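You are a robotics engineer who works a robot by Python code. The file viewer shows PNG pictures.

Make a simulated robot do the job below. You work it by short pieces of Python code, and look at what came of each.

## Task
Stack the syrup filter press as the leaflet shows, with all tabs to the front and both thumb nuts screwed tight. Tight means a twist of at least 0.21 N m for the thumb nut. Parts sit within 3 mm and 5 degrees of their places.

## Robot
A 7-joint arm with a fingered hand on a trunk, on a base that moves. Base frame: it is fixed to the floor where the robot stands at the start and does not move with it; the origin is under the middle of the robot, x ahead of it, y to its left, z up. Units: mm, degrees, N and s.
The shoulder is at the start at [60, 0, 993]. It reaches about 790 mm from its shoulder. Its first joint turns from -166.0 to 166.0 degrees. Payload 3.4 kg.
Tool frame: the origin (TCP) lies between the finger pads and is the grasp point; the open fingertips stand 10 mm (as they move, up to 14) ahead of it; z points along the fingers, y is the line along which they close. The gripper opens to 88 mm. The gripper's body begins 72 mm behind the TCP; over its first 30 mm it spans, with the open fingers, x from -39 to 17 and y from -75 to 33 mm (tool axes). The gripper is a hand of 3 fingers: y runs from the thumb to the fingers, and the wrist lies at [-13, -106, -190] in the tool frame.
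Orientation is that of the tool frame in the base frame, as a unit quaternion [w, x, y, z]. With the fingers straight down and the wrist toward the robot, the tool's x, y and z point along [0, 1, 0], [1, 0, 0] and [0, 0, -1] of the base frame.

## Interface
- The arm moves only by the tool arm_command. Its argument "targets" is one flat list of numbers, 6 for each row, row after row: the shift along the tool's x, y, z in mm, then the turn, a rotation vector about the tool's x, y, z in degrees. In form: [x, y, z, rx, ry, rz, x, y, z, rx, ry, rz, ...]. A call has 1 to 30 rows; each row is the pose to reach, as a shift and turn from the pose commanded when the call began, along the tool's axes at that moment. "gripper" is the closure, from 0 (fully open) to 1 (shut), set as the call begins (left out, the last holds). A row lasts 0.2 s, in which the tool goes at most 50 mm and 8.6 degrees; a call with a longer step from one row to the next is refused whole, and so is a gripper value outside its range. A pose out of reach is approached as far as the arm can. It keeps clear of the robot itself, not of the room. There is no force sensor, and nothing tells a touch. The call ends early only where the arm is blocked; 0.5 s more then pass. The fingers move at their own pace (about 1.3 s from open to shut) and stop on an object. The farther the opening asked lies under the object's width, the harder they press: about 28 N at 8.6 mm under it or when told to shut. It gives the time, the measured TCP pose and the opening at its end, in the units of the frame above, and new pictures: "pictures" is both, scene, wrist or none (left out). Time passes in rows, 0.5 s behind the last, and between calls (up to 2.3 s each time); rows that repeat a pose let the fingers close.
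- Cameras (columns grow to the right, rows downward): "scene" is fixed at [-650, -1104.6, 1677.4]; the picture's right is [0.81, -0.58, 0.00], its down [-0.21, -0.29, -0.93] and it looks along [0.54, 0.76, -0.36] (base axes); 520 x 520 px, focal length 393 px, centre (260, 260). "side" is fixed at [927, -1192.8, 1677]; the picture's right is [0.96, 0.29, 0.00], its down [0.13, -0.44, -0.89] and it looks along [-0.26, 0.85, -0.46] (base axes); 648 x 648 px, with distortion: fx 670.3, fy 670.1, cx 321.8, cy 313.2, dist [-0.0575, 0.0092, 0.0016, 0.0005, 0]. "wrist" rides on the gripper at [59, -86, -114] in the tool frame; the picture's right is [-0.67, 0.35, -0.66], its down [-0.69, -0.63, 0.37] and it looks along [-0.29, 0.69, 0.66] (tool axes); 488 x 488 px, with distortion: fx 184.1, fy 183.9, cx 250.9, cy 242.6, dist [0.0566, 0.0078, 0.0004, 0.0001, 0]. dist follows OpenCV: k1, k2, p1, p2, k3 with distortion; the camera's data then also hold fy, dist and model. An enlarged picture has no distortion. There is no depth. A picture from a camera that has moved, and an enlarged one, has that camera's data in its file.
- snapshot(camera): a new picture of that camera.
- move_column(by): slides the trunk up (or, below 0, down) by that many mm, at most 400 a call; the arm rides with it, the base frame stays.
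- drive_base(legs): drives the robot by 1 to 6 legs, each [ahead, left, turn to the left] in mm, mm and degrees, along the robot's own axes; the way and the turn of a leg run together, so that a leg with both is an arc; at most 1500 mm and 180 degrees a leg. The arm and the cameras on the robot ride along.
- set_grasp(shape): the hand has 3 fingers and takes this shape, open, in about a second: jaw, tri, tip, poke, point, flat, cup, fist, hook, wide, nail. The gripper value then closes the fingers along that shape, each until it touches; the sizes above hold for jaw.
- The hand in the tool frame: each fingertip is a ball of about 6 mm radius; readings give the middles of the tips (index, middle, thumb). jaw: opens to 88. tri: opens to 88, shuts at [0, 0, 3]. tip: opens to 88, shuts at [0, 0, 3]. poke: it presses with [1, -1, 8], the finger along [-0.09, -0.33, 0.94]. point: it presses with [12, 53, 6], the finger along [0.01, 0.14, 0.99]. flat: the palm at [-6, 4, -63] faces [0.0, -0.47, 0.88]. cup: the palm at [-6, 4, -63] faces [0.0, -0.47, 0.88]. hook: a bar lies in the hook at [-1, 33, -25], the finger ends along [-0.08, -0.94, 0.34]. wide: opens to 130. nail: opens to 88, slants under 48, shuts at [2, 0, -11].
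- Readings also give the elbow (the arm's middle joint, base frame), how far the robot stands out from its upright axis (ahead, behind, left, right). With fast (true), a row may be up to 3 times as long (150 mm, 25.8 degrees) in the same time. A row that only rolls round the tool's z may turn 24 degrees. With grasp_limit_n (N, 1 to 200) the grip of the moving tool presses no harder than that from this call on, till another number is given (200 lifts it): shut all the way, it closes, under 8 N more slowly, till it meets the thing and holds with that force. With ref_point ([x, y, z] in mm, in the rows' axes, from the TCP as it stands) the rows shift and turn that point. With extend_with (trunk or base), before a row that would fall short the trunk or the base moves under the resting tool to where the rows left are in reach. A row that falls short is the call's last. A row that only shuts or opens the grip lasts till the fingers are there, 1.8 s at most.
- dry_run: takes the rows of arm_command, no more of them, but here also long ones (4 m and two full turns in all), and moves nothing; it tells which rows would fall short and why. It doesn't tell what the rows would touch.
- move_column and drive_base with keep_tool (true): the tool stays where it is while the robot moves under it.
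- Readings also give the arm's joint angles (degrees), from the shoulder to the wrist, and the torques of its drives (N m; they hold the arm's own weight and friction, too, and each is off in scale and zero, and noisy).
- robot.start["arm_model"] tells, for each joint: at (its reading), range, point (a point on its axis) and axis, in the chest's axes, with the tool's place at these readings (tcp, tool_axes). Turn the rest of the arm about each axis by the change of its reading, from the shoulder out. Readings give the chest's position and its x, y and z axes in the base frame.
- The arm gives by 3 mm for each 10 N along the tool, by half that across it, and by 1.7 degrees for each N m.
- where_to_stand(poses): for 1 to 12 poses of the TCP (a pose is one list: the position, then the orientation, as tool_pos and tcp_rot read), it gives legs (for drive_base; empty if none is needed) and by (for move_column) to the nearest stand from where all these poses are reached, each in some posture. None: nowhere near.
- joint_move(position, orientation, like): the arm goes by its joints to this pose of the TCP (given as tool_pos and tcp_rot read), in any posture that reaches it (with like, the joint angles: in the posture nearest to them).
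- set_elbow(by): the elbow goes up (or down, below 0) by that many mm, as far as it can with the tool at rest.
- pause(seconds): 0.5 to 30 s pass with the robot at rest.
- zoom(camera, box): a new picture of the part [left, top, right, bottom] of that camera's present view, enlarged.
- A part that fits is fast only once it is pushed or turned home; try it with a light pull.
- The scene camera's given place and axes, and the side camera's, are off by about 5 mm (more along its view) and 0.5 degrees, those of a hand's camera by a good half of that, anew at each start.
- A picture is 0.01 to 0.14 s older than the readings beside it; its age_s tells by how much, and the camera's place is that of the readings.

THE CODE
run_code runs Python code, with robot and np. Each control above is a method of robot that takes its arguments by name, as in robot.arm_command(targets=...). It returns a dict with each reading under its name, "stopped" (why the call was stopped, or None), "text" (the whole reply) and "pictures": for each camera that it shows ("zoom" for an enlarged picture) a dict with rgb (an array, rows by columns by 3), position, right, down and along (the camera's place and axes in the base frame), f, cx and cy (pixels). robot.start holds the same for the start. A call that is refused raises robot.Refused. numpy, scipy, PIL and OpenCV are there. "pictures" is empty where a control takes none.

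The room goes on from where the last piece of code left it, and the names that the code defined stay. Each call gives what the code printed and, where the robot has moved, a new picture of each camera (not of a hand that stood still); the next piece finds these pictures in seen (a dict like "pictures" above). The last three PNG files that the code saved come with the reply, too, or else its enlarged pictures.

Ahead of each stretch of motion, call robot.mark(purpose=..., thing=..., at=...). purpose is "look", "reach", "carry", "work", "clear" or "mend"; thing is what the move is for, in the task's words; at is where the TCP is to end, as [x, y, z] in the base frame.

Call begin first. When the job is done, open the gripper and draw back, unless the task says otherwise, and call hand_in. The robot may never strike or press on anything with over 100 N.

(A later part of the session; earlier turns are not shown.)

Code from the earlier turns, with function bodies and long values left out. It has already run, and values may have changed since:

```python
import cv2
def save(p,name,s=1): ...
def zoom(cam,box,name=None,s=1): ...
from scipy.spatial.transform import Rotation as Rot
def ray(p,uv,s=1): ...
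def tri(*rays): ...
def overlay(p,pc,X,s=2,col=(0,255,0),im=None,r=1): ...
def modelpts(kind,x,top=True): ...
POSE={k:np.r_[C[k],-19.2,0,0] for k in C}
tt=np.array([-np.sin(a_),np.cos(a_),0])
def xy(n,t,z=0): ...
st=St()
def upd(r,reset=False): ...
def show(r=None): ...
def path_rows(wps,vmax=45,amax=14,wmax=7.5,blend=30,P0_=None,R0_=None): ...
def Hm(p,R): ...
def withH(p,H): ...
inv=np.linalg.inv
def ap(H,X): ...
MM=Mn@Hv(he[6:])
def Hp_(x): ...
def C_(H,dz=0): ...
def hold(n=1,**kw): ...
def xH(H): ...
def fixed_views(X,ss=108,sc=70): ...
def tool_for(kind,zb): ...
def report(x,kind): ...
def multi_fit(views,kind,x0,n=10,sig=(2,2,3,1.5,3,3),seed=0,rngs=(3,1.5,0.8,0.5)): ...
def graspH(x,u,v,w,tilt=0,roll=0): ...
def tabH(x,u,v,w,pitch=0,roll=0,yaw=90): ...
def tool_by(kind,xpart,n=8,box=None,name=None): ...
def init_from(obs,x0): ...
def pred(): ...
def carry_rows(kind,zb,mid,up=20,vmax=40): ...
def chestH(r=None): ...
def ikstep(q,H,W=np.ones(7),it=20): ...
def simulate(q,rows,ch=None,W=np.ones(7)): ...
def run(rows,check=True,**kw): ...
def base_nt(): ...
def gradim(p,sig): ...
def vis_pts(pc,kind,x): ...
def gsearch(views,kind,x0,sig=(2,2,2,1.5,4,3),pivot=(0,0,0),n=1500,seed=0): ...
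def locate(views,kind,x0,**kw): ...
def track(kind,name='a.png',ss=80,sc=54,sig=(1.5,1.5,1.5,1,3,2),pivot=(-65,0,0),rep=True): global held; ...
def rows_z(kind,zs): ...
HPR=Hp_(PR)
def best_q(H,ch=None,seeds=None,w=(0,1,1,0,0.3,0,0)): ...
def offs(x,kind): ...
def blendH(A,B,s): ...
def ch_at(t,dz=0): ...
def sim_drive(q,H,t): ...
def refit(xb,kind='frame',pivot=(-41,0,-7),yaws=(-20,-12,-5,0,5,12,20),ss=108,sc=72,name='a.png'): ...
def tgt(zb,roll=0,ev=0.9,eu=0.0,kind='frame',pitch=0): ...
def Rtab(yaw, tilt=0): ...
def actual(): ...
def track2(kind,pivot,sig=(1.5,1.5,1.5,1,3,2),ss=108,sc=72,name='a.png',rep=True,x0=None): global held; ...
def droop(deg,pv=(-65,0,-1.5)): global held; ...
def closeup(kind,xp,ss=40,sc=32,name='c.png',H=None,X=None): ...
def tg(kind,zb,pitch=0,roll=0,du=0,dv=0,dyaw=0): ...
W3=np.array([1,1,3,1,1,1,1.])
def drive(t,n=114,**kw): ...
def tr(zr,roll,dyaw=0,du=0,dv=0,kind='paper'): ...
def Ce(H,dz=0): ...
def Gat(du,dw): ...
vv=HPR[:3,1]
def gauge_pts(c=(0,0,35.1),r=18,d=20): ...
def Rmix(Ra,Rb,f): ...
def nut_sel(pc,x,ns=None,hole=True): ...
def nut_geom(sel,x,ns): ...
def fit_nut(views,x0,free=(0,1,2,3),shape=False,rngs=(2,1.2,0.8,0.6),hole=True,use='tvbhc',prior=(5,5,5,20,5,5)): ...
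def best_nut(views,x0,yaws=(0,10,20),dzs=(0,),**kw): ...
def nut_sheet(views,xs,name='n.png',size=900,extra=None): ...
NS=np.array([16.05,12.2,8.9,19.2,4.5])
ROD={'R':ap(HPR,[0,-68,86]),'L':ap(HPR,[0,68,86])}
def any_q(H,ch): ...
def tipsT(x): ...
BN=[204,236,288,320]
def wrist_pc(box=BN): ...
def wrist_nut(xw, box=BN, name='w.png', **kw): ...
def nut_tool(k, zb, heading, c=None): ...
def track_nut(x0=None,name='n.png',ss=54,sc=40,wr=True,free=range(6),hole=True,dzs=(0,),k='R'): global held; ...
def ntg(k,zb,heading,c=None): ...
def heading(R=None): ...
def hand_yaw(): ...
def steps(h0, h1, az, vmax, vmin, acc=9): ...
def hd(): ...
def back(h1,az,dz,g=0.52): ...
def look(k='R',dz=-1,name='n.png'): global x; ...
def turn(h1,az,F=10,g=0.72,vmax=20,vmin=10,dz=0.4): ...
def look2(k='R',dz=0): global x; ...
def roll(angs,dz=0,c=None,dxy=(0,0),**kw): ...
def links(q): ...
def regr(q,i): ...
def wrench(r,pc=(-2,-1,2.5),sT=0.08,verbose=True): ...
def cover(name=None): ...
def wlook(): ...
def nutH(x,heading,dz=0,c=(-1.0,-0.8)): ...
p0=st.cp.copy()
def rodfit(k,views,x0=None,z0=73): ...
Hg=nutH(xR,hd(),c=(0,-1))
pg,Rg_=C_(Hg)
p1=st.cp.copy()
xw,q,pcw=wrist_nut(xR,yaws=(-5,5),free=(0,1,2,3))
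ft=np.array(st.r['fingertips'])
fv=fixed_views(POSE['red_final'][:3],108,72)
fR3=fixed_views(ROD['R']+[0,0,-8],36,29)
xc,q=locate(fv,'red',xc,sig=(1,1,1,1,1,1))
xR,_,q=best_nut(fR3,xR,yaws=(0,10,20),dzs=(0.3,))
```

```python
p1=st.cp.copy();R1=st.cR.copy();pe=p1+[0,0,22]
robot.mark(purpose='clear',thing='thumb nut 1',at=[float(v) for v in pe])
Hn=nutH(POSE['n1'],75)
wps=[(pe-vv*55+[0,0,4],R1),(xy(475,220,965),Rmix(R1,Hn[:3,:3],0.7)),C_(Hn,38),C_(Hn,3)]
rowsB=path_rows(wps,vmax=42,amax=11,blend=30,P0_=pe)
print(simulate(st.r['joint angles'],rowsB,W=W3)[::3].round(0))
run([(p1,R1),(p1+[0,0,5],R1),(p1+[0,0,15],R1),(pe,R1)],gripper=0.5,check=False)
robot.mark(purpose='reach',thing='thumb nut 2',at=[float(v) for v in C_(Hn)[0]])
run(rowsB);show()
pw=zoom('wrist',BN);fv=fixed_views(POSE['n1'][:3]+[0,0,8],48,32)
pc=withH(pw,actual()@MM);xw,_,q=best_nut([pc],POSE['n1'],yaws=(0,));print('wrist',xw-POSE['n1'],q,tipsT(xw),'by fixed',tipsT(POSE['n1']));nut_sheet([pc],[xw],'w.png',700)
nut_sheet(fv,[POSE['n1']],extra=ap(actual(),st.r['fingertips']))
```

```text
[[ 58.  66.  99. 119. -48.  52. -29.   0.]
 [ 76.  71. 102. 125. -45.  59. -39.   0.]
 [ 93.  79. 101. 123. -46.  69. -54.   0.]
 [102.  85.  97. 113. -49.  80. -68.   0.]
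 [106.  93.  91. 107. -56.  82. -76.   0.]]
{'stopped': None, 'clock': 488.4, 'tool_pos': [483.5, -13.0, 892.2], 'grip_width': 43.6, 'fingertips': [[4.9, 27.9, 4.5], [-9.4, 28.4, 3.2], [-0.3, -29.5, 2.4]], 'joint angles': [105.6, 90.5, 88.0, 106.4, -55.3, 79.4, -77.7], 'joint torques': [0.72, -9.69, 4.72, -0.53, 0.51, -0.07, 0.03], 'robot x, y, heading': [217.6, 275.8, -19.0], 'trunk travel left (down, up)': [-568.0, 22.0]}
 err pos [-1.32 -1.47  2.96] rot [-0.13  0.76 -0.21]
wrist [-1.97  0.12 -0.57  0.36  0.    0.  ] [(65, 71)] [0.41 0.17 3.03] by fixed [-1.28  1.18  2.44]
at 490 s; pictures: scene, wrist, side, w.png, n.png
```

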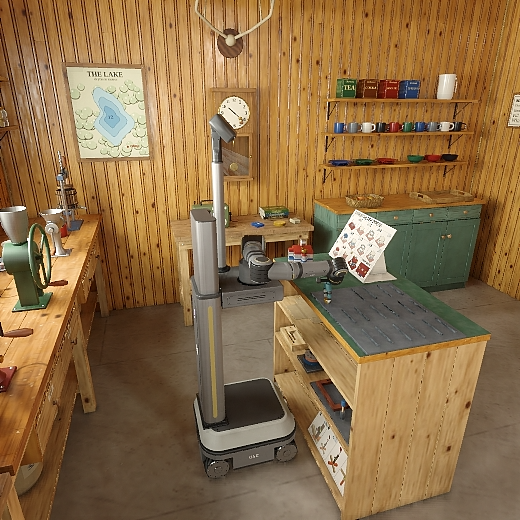

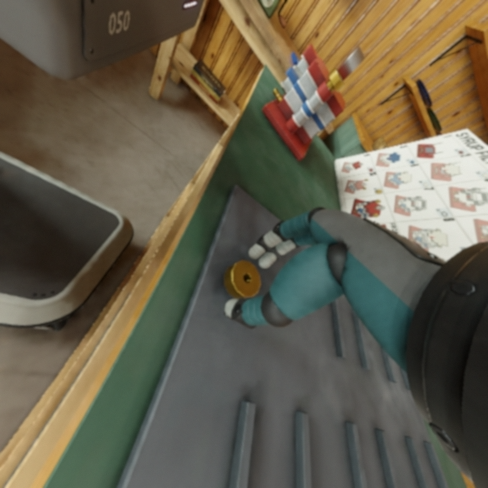

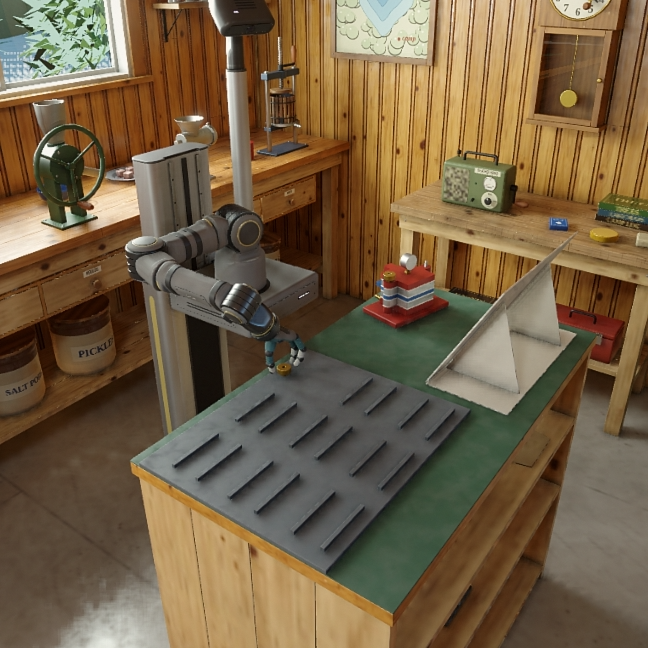

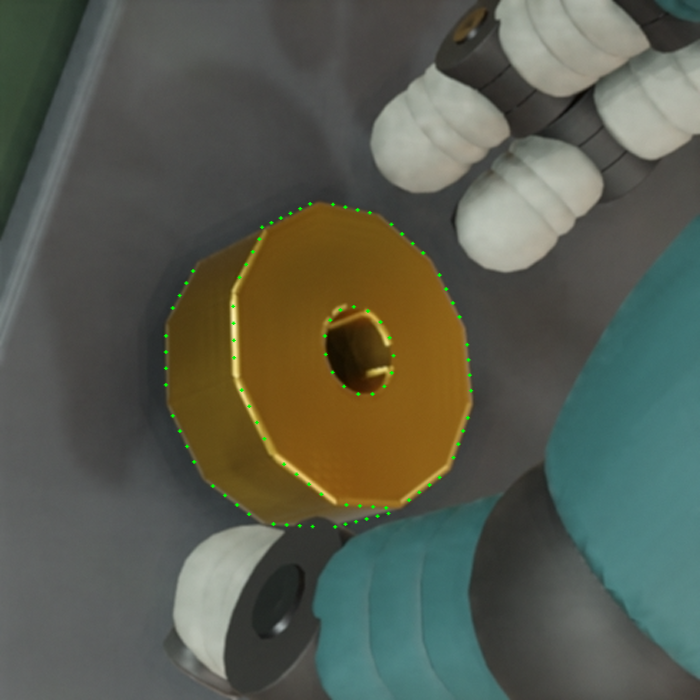

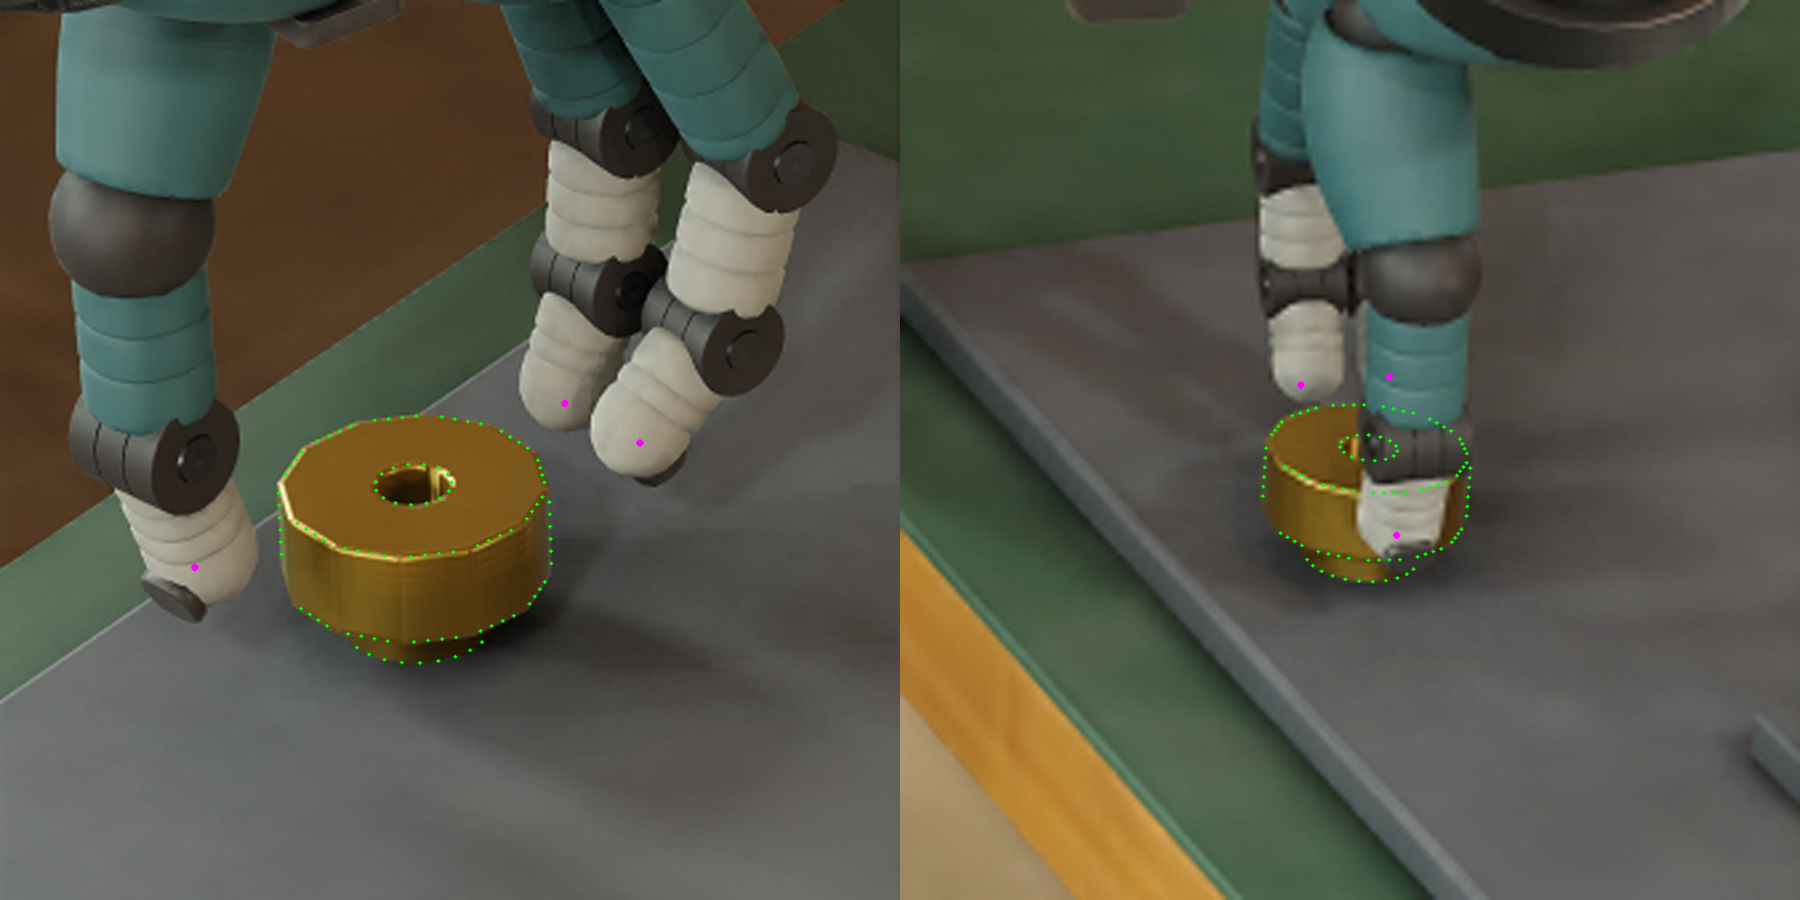

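```python
p1=st.cp+st.cR@[1.0,1.0,5.6]
run([(p1,st.cR.copy())]);hold(1,gripper=0.72,grasp_limit_n=10);show()
pw=zoom('wrist',BN)
ROD['L']=ap(Hp_(xc),[0,68,0]);ROD['L'][2]=984.4;ROD['R']=np.r_[xR[:2],984.4]
CN=np.array([-1.1,-0.9,-2.5])
H1=nut_tool('L',136,160,CN);H1[:3,3]-=tt*90
robot.mark(purpose='carry',thing='thumb nut 2',at=[float(v) for v in C_(nut_tool('L',75,160,CN))[0]])
wps=[(st.cp+[0,0,50],st.cR),(xy(520,420,1048),Rmix(st.cR,H1[:3,:3],0.75)),C_(H1)]
rows=path_rows(wps,vmax=40,amax=9,wmax=8,blend=35)
ft=np.array(st.r['fingertips'])
if 15<ft[0,1]<22 and -23<ft[2,1]<-16:
    run(rows);show();drive(base_nt()[1]+90,n=116);show()
    pw2=zoom('wrist',BN);fv=fixed_views(ROD['L']+[0,0,25],72,54)
    save(np.hstack([cv2.resize(p['rgb'],(700,700),interpolation=cv2.INTER_CUBIC) for p in (pw,pw2)]),'w.png')
    x0=np.r_[ap(actual(),CN),0,0,0];x,_,q=best_nut(fv,x0,yaws=(0,10,20),rngs=(4,2,1.2,0.8,0.6));print('nut',x,q,x-x0)
    nut_sheet(fv,[x],extra=np.array([ROD['L'],ROD['L']-[0,0,8]]))
```

```text
{'stopped': None, 'clock': 496.6, 'tool_pos': [484.1, -10.7, 887.3], 'grip_width': 24.4, 'fingertips': [[5.0, 16.7, 4.1], [-9.4, 18.4, 3.7], [-0.2, -21.4, 3.1]], 'joint angles': [105.8, 91.6, 87.9, 106.9, -56.5, 79.4, -77.3], 'joint torques': [0.51, -8.85, 4.12, -0.49, 0.4, -0.07, -0.01], 'robot x, y, heading': [217.6, 275.8, -19.0], 'trunk travel left (down, up)': [-568.0, 22.0]}
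 err pos [-0.45 -0.56  3.66] rot [-0.13  0.76 -0.21]
{'stopped': None, 'clock': 502.4, 'tool_pos': [692.8, 358.2, 1050.1], 'grip_width': 23.0, 'fingertips': [[4.7, 16.0, 4.4], [-9.4, 18.4, 3.7], [0.7, -21.0, 2.3]], 'joint angles': [9.4, 73.3, 93.3, 58.9, -39.5, 110.3, -97.8], 'joint torques': [1.07, -13.48, 4.14, -1.69, 0.69, 0.14, 0.06], 'robot x, y, heading': [217.6, 275.8, -19.0], 'trunk travel left (down, up)': [-568.0, 22.0]}
 err pos [1.56 0.03 0.01] rot [ 0.01  0.26 -0.09]
base [114.95 427.39   0.  ] [250.0, 365.2, -19.5] None
{'stopped': None, 'clock': 504.1, 'tool_pos': [726.8, 438.8, 1049.8], 'grip_width': 23.0, 'fingertips': [[4.7, 16.0, 4.4], [-9.4, 18.4, 3.7], [0.7, -21.0, 2.3]], 'joint angles': [9.2, 73.2, 93.2, 58.7, -39.5, 110.5, -97.8], 'joint torques': [0.9, -12.87, 3.9, -2.0, 0.58, 0.25, 0.0], 'robot x, y, heading': [250.0, 365.2, -19.5], 'trunk travel left (down, up)': [-568.0, 22.0]}
 err pos [1.56 0.03 0.01] rot [ 0.01  0.26 -0.09]
nut [ 730.78  436.94 1053.13    9.15    0.      0.  ] [(28, 82), (15, 78)] [ 1.87  1.07 -0.16  9.15  0.    0.  ]
at 506 s; pictures: scene, wrist, side, w.png, n.png
```

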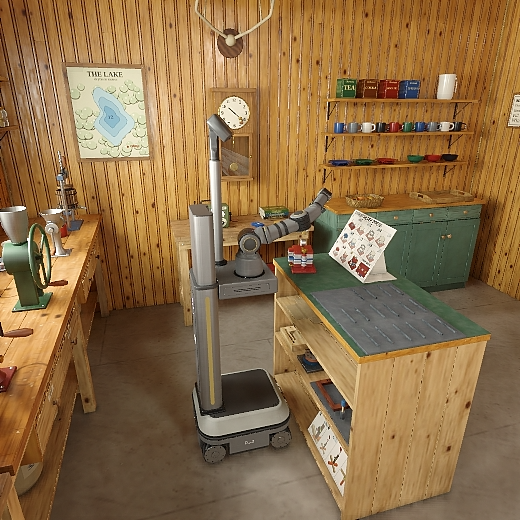

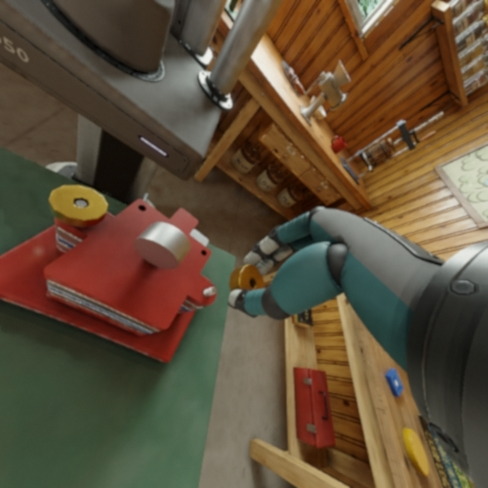

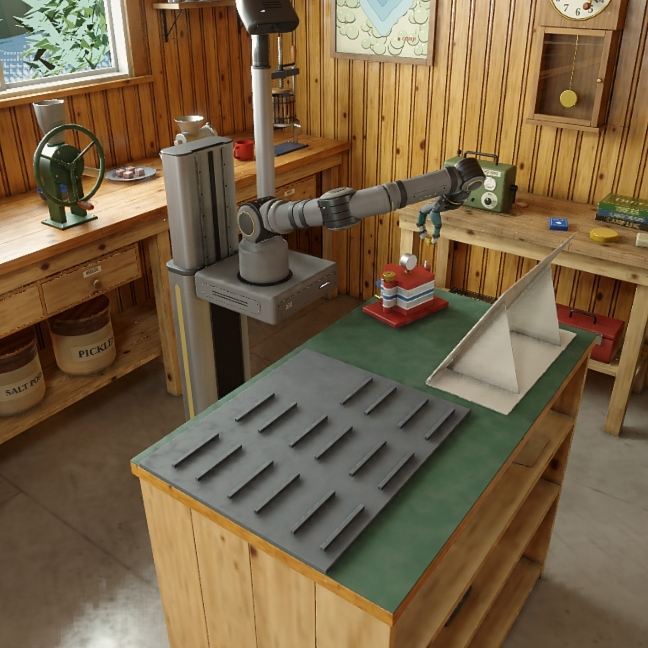

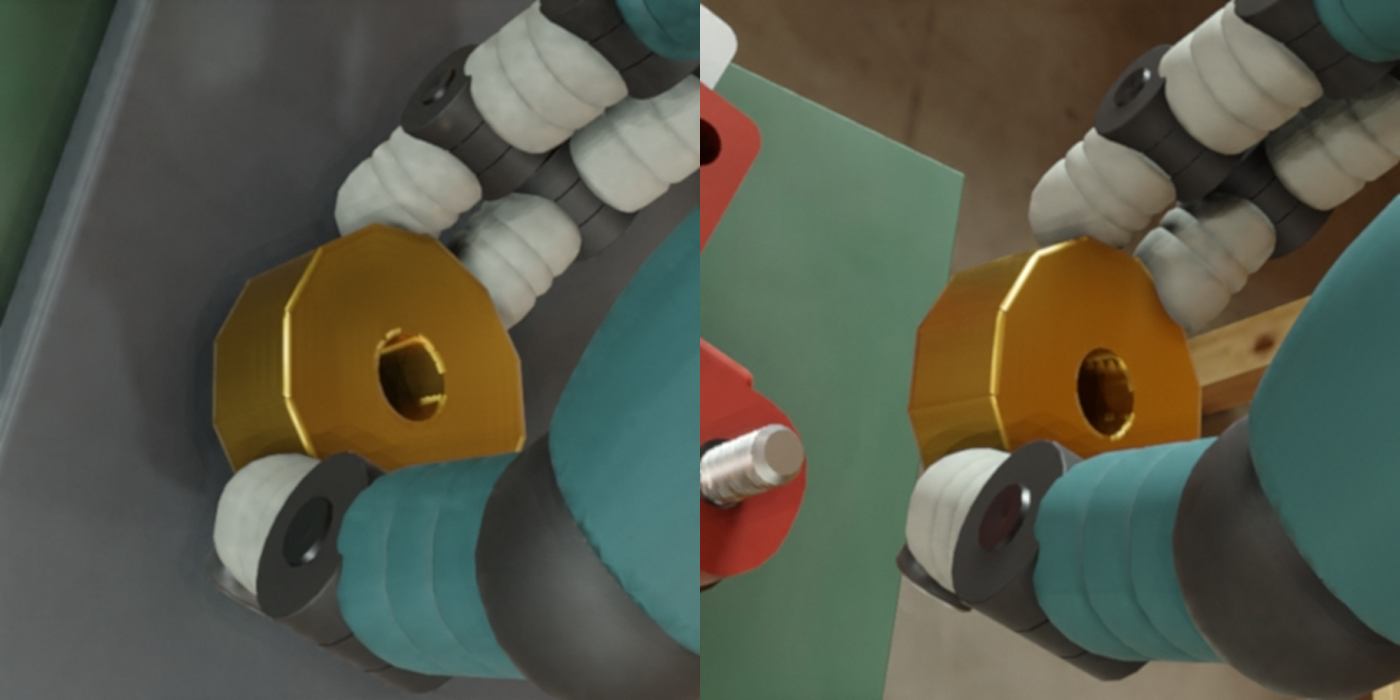

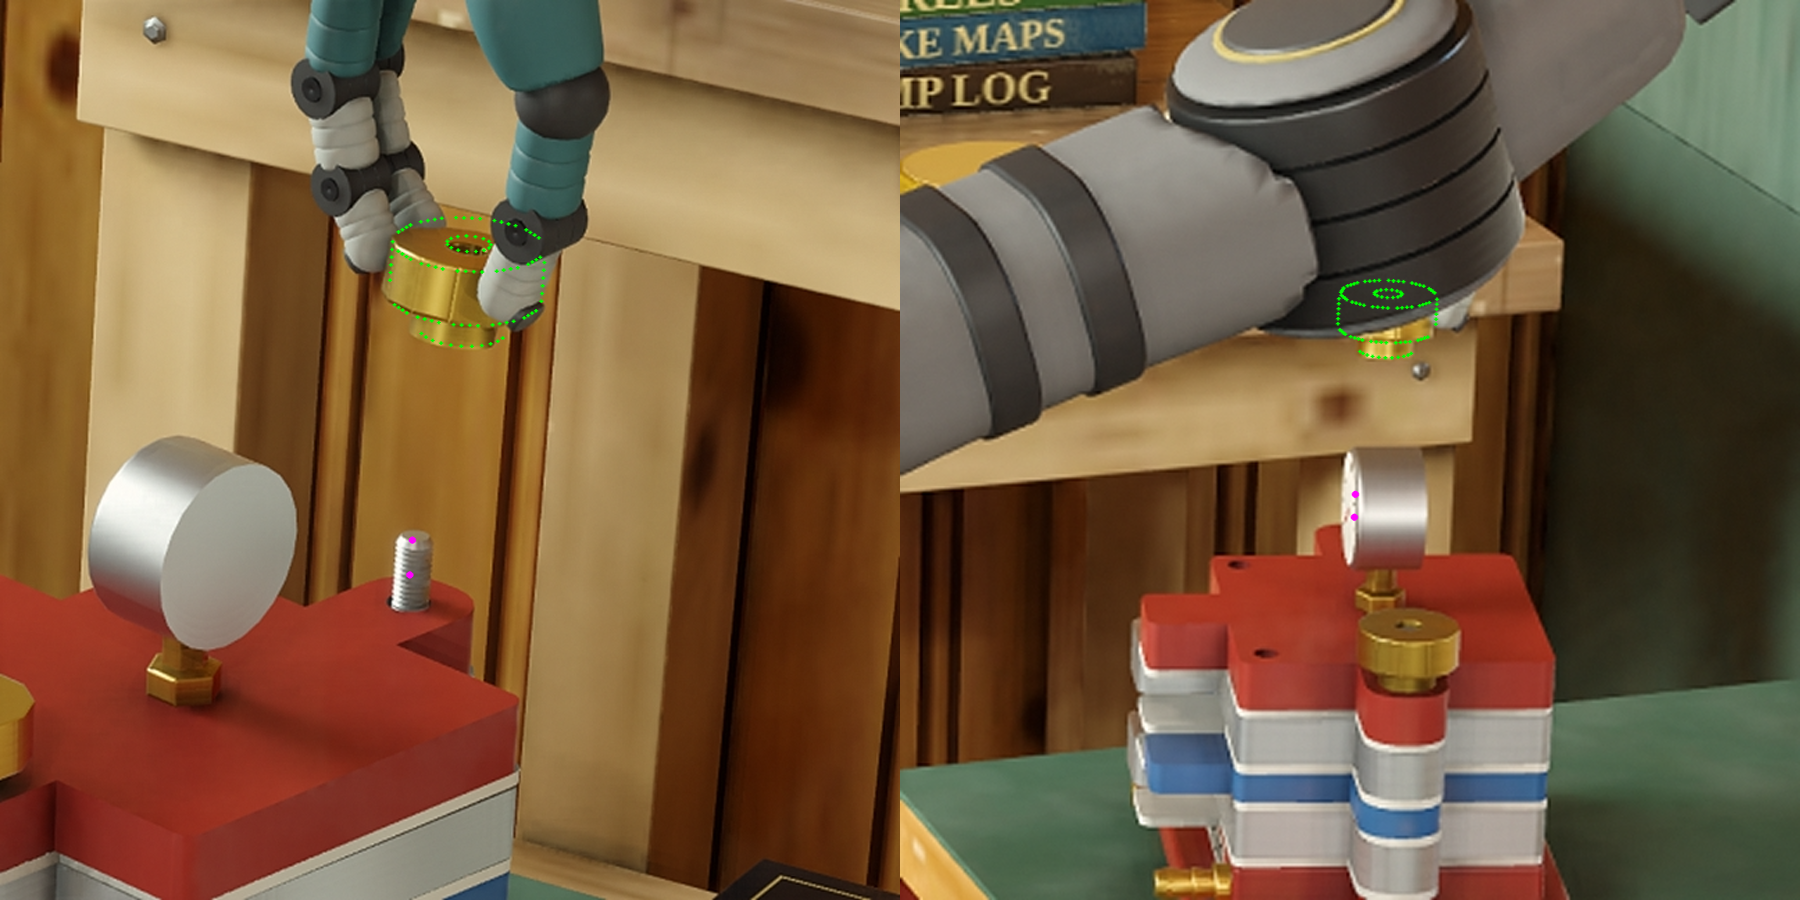

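```python
def nut6(views,x0,tilts=((0,0),(7,0),(-7,0),(0,7),(0,-7)),yaws=(0,15),**kw):
    out=[]
    for a,b in tilts:
        for y in yaws:
            xi=np.array(x0,float);xi[3:]+= [y,a,b];out.append(fit_nut(views,xi,free=range(6),prior=(5,5,5,30,15,15),rngs=(3,1.5,0.8,0.6),**kw))
    return max(out,key=lambda o:sum(a for a,b in o[2]))
pc=withH(pw2,actual()@MM)
xw,_,q=nut6([pc],np.r_[ap(actual(),[-1,-1,-0.5]),0,0,0]);Hh_=inv(actual())@Hp_(xw);print('wrist',xw,q,'axis in tool',Hh_[:3,2],Hh_[:3,3])
xs,_,q=nut6([fv[0]],np.r_[x[:3]-[0,0,1],xw[3:]],tilts=((0,0),(3,0),(-3,0),(0,3),(0,-3)),yaws=(0,));Hs_=inv(actual())@Hp_(xs);print('side',xs,q,'axis in tool',Hs_[:3,2],Hs_[:3,3])
nut_sheet([pc],[xw],'w.png',700);nut_sheet([fv[0]],[xs],'n.png',1200)
```

```text
wrist [ 732.    438.19 1050.75   14.07    6.23   -6.12] [(47, 74)] axis in tool [-0.14  0.03 -0.99] [-4.86 -1.81  0.01]
side [ 730.62  439.58 1051.07   18.94    8.85   -5.45] [(61, 82)] axis in tool [-0.17  0.01 -0.98] [-5.05  0.14 -0.3 ]
at 506 s; pictures: w.png, n.png
```

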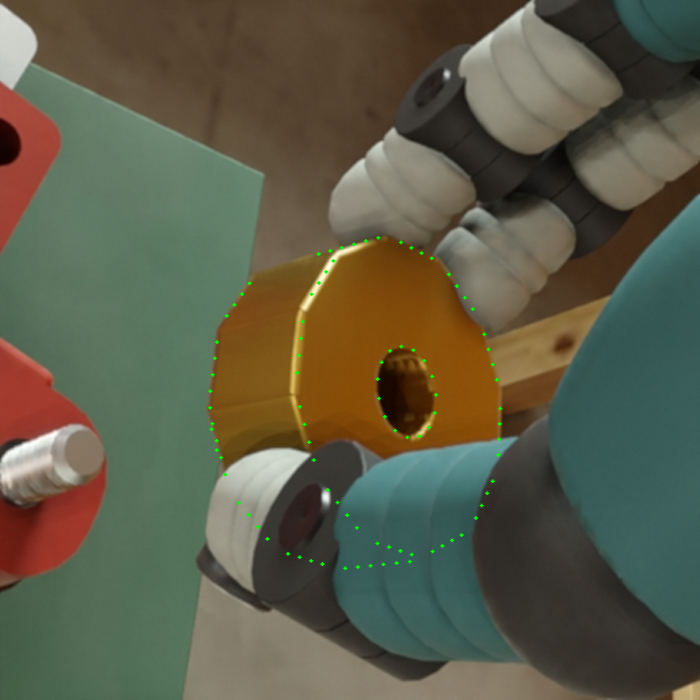

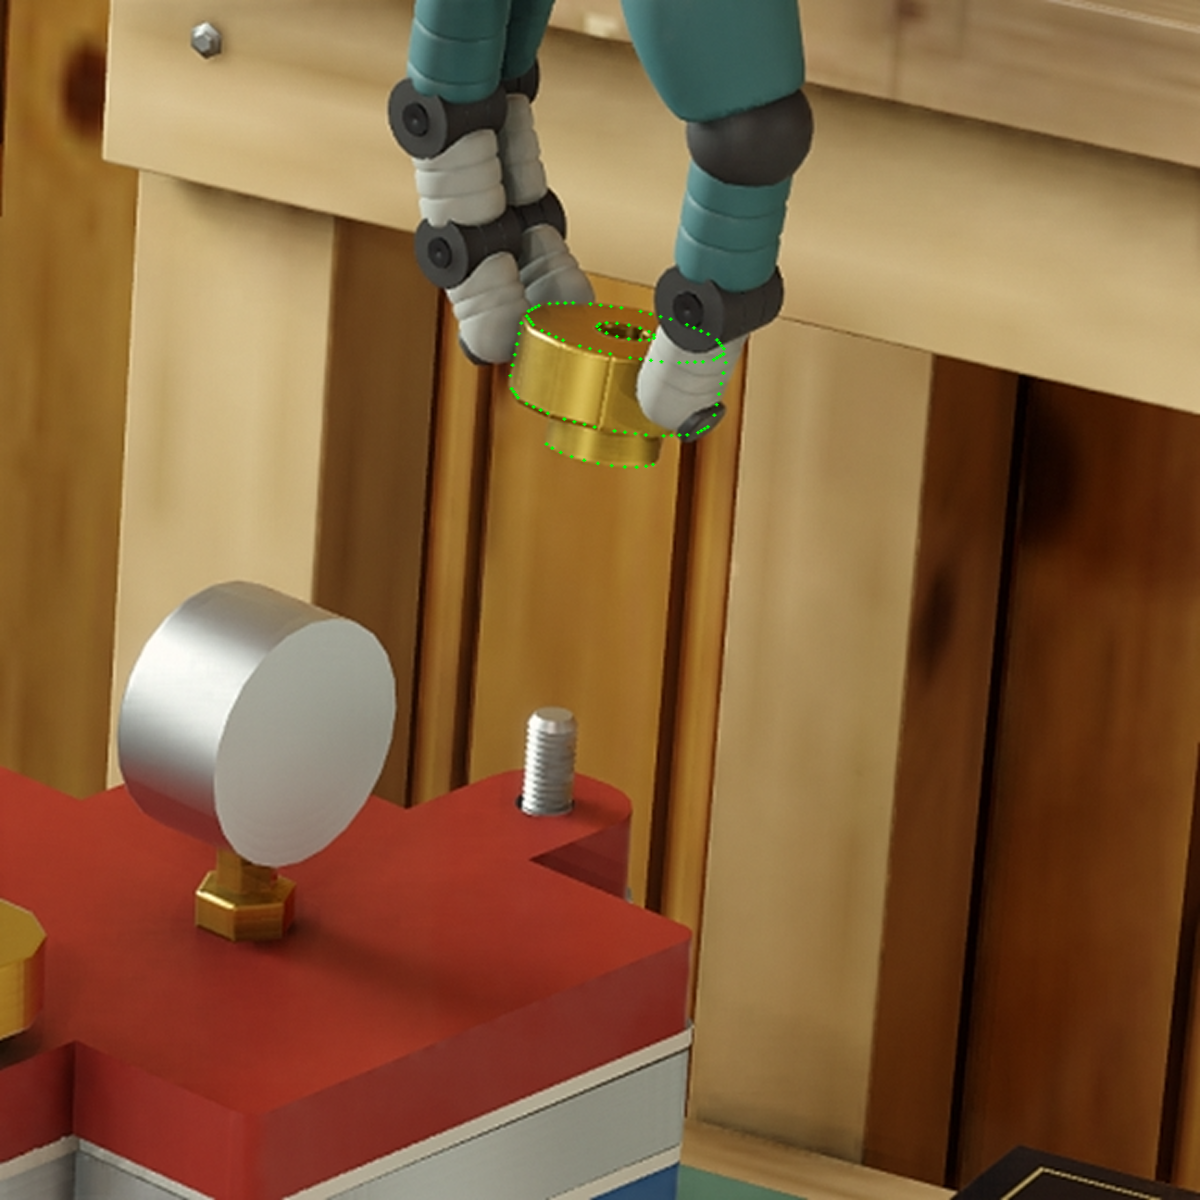

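```python
fvc=fixed_views(xc[:3],108,72);pwb=zoom('wrist',[60,190,300,430]);pw3=zoom('wrist',BN)
xc,q=locate(fvc,'red',xc,sig=(.7,.7,.7,.5,.5,.5),n=500);print('cover',xc,q);report(xc,'red')
H0=actual();pc=withH(pwb,H0@MM);xw_,q=multi_fit([pc],'red',xc,n=5,sig=(1.5,1.5,1.5,0.7,0.7,0.7))
Ht=Hp_(xc)@inv(Hp_(xw_))@H0;print(q,'tool by wrist - actual',Ht[:3,3]-H0[:3,3],np.degrees(Rot.from_matrix(Ht[:3,:3]@H0[:3,:3].T).as_rotvec()))
pc3=withH(pw3,Ht@MM);s=700/pw3['rgb'].shape[0]
o,d=ray(pc3,(78,452),s);Xr=o+d*(984.4-o[2])/d[2];print('rod by wrist',Xr,'by cover',ap(Hp_(xc),[0,68,0]))
o2,d2=ray(fv[0],(553,716),1200/fv[0]['rgb'].shape[0]);print('side',o2+d2*(984.4-o2[2])/d2[2],tri((o,d),(o2,d2)))
im=overlay(pc3,pc3,[Xr],s,r=3);pcb=withH(pwb,Ht@MM)
save(np.hstack([im,overlay(pcb,pcb,modelpts('red',xc),700/pwb['rgb'].shape[0])]),'w.png')
```

```text
cover [685.19 383.73 968.79 -34.14  -0.17   0.68] [(140, 160), (153, 184)]
underside holes off the rods: L [-1.71 -1.99 55.27] R [-6.24 -1.91 53.65] ypr [-1.91 -0.17  0.68]
[(115, 149)] tool by wrist - actual [-1.55 -2.18  2.71] [ 0.32 -0.34 -0.45]
rod by wrist [723.53 440.37 984.4 ] by cover [723.34 440.01 969.6 ]
side [723.37 441.97 984.4 ] (array([723.66, 439.8 , 985.32]), [0.02, 0.02])
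at 510 s; pictures: w.png
```

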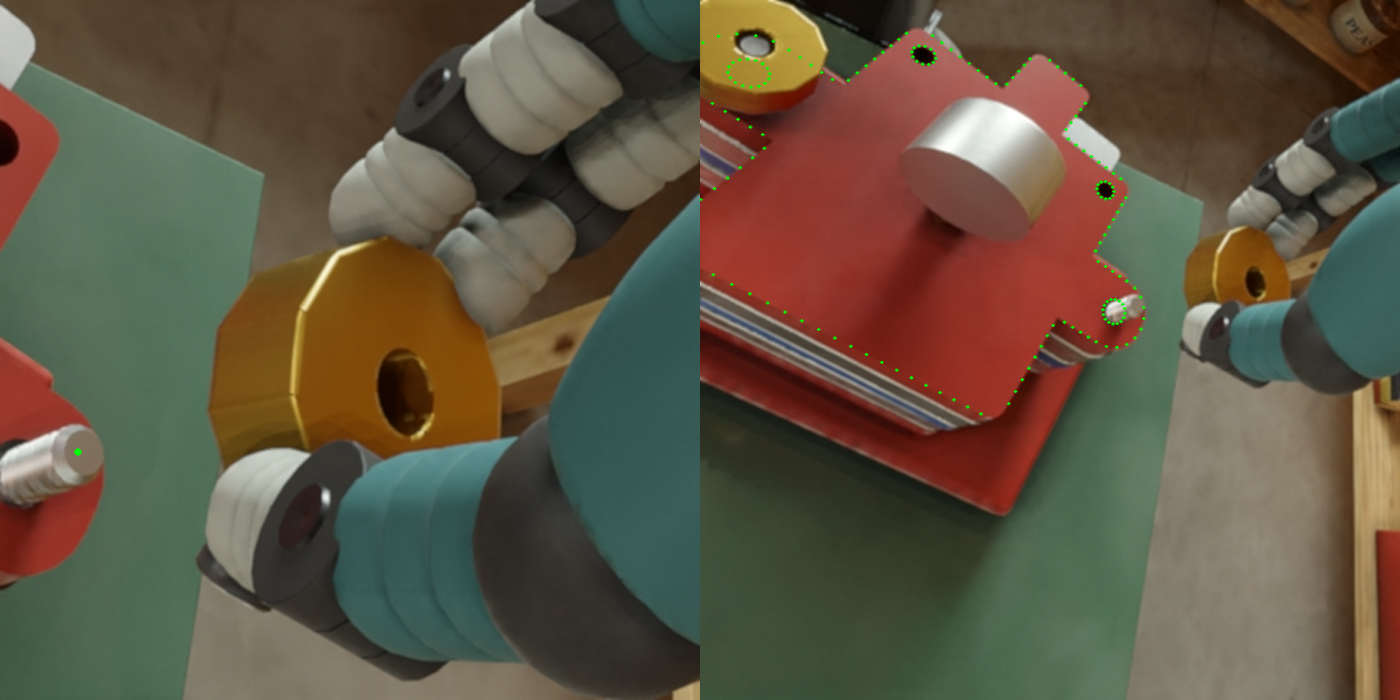

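```python
ROD['L']=np.array([723.55,440.0,984.6])
xj,_,q=fit_nut([fv[0],pc3],np.r_[730.5,437.3,1052,16,7.5,-5.8],free=range(6),prior=(5,5,5,30,15,15),rngs=(1.5,1,0.8,0.6));print(xj,q)
Hc=Hm(st.cp,st.cR);hn=inv(Hc)@Hp_(xj)          # nut in the commanded tool frame
def upright(hn,P,heading_):
    a=hn[:3,2];R=Rtab(heading_);b=R@a;k=np.cross(b,[0,0,1]);R=Rot.from_rotvec(k/np.linalg.norm(k)*np.arcsin(np.linalg.norm(k))).as_matrix()@R
    return (np.array(P)-R@hn[:3,3],R)
# keep the fixed offset between commanded and true place in the base frame, not in the tool's
off=st.cp-Ht[:3,3]-[0,0,-1.5];hn=inv(Hm(st.cp-off,st.cR))@Hp_(xj);print(off,hn[:3,3],hn[:3,2])
pt,Rt=upright(hn,ROD['L']+[0,0,19.2+3.5],155);pt=pt+off
rows=path_rows([(pt+[0,0,12],Rt),(pt,Rt)],vmax=20,amax=6,wmax=5,blend=8)
run(rows);show()
def left_views(X):
    pw=zoom('wrist',[184,226,298,340]);fv=fixed_views(X,54,40);return pw,fv
pw,fv=left_views(ROD['L']+[0,0,10])
x0=xH(Hm(st.cp-off,st.cR)@hn);x,_,q=nut6([fv[0]],x0,tilts=((0,0),(3,0),(-3,0),(0,3),(0,-3)),yaws=(0,));print(x,q,x-x0,'underside - rod',ap(Hp_(x),[0,0,-19.2])-ROD['L'])
nut_sheet(fv,[x],extra=np.array([ROD['L'],ROD['L']-[0,0,8]]));save(pw,'w.png',1.5)
```

```text
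[ 730.16  437.14 1052.02   14.47    6.2    -5.46] [(53, 82), (44, 74)]
[-0.71  5.34 -2.21] [-5.55 -0.88 -0.03] [-0.14  0.02 -0.99]
{'stopped': None, 'clock': 515.1, 'tool_pos': [718.5, 442.0, 1005.2], 'grip_width': 23.0, 'fingertips': [[4.7, 16.0, 4.4], [-9.4, 18.4, 3.7], [0.7, -21.0, 2.3]], 'joint angles': [21.6, 77.9, 94.0, 76.8, -40.2, 94.3, -97.6], 'joint torques': [1.11, -11.32, 4.86, -1.47, 0.68, -0.06, -0.06], 'robot x, y, heading': [250.0, 365.1, -19.5], 'trunk travel left (down, up)': [-568.0, 22.0]}
 err pos [ 0.13 -0.04  0.9 ] rot [ 0.08  0.08 -0.34]
[ 723.62  442.37 1006.58   10.88    1.07   -1.13] [(54, 78)] [ 0.07  2.37 -0.72  0.87  1.07 -1.13] underside - rod [-0.21  1.94  2.79]
at 517 s; pictures: scene, wrist, side, n.png, w.png
```

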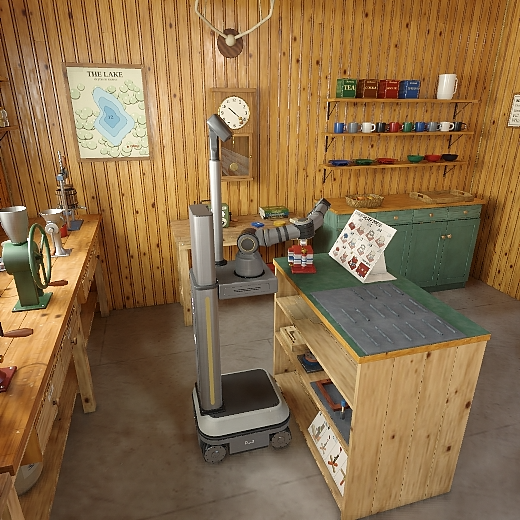

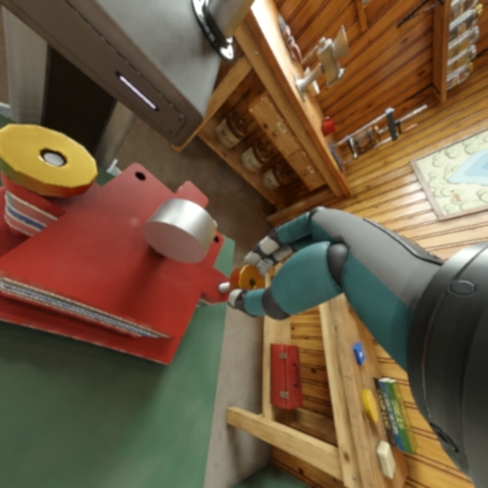

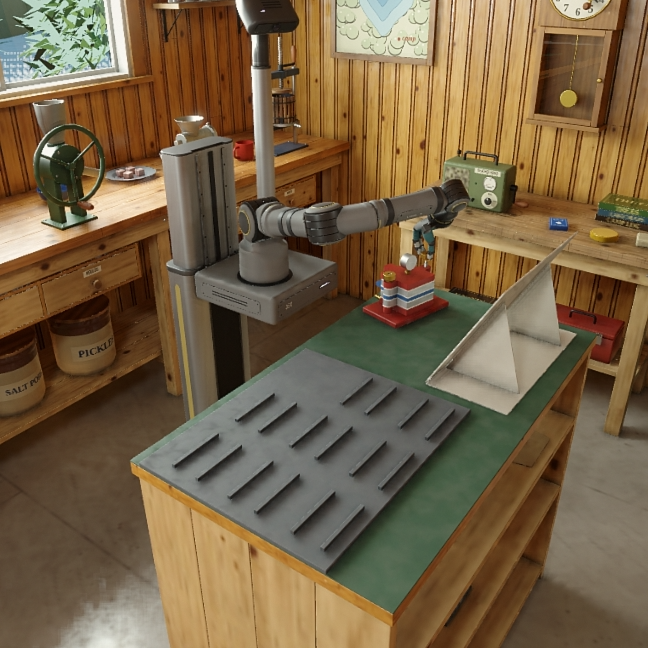

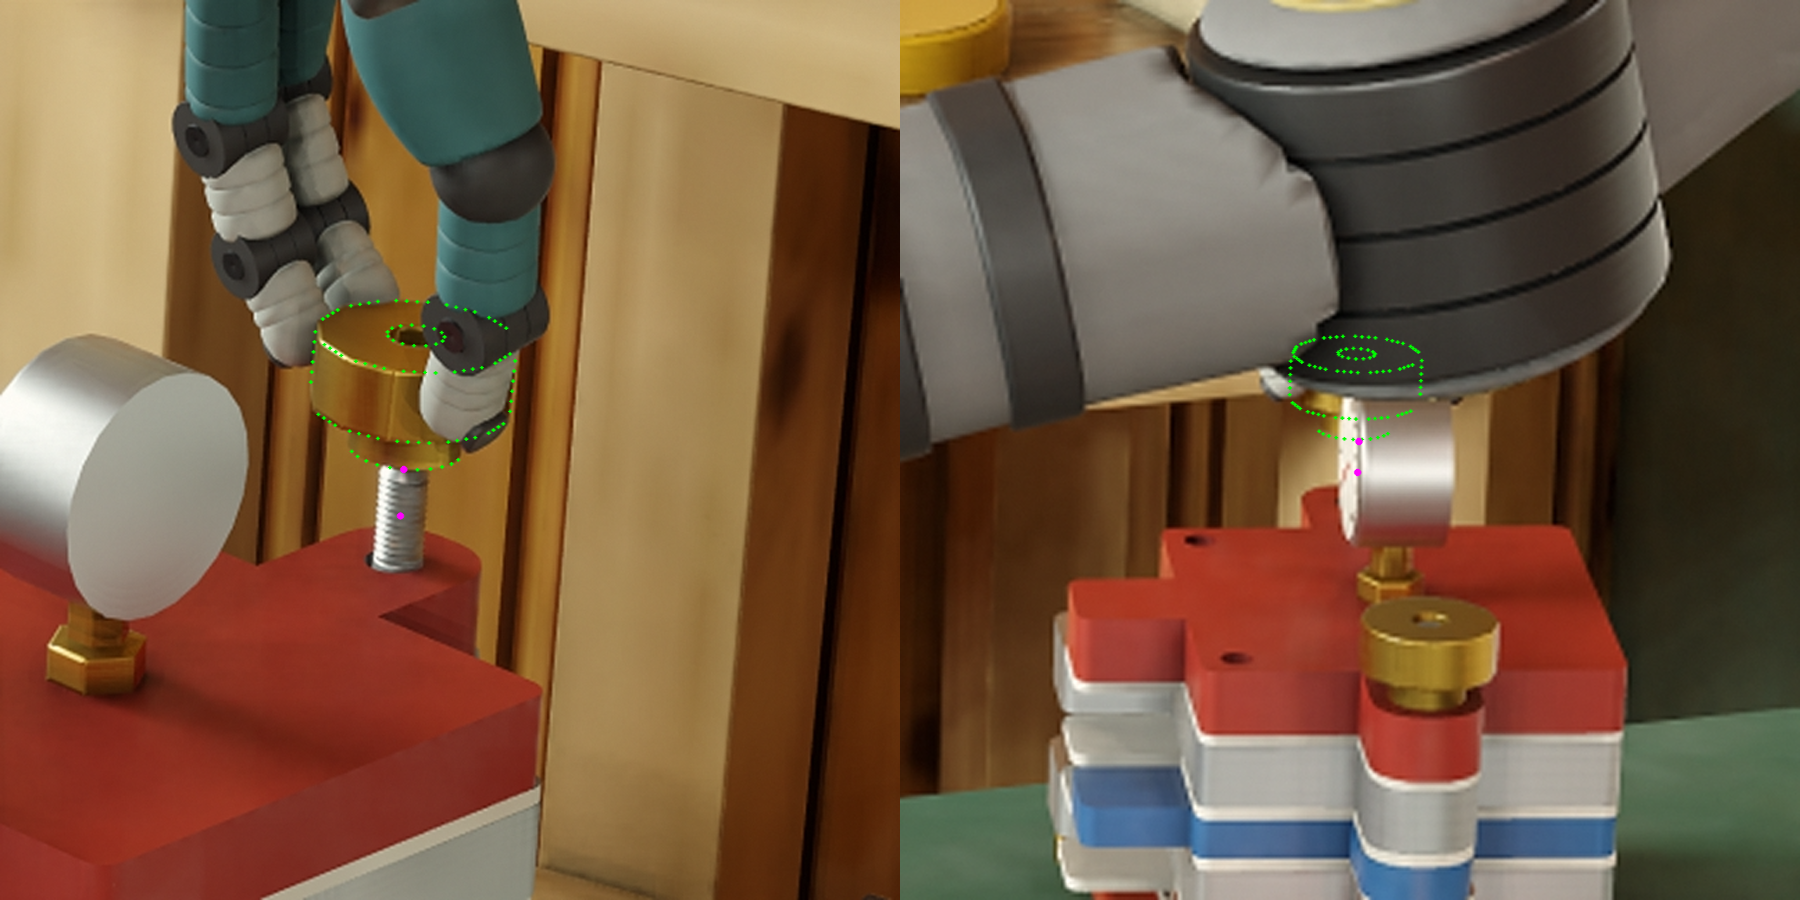

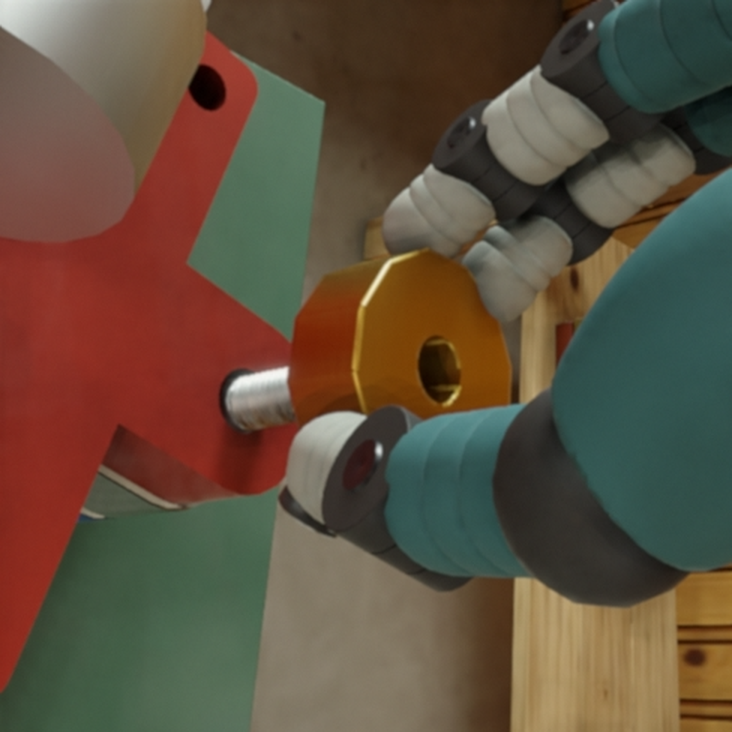

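```python
import inspect
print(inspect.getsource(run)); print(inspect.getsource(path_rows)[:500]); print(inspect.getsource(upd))
print('CN',CN,'NS',NS,'BN',BN,'ROD',ROD,'x',x,'xR',xR,'off',off,st.dp)
print(hn); show()
pw,fv=left_views(np.array([723.6,441,996]))
save(np.hstack([cv2.resize(a['rgb'],(600,600),interpolation=cv2.INTER_CUBIC) for a in [pw,fv[0]]]),'a.png')
s=robot.snapshot(camera='side')['pictures']['side'];save(s['rgb'],'b.png')
```

```text
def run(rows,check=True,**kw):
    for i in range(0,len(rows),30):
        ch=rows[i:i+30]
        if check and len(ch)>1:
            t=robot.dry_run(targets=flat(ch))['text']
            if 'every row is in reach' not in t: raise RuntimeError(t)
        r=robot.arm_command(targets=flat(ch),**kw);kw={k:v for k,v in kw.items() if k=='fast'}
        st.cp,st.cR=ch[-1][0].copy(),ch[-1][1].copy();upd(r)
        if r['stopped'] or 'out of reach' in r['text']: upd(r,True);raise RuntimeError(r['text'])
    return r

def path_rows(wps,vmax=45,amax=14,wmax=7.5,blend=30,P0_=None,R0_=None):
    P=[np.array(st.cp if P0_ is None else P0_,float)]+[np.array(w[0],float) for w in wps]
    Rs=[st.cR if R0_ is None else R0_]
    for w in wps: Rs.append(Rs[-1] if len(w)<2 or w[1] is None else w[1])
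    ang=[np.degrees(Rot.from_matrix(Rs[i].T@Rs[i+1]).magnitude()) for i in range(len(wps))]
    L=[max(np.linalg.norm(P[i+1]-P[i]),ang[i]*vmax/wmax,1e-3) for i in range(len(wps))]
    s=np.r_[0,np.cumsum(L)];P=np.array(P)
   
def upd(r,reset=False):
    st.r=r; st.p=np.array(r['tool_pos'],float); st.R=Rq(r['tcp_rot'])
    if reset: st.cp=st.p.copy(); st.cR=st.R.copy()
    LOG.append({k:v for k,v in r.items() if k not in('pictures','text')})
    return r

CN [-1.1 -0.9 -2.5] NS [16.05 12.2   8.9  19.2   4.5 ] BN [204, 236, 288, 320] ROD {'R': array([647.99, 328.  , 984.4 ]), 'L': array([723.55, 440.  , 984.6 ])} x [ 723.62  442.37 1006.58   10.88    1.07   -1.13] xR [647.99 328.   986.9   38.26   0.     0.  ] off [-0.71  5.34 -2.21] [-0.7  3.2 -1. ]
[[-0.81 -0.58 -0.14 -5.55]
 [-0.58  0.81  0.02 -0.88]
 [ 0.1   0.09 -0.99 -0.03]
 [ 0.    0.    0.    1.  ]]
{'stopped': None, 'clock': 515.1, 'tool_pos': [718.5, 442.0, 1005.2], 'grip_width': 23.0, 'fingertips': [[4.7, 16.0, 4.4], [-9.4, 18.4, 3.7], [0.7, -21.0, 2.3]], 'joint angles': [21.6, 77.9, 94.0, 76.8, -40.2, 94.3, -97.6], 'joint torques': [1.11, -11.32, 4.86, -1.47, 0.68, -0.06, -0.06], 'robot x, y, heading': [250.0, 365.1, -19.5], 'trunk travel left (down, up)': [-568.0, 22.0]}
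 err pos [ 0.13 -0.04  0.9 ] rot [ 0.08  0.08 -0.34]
at 522 s; pictures: a.png, b.png
```

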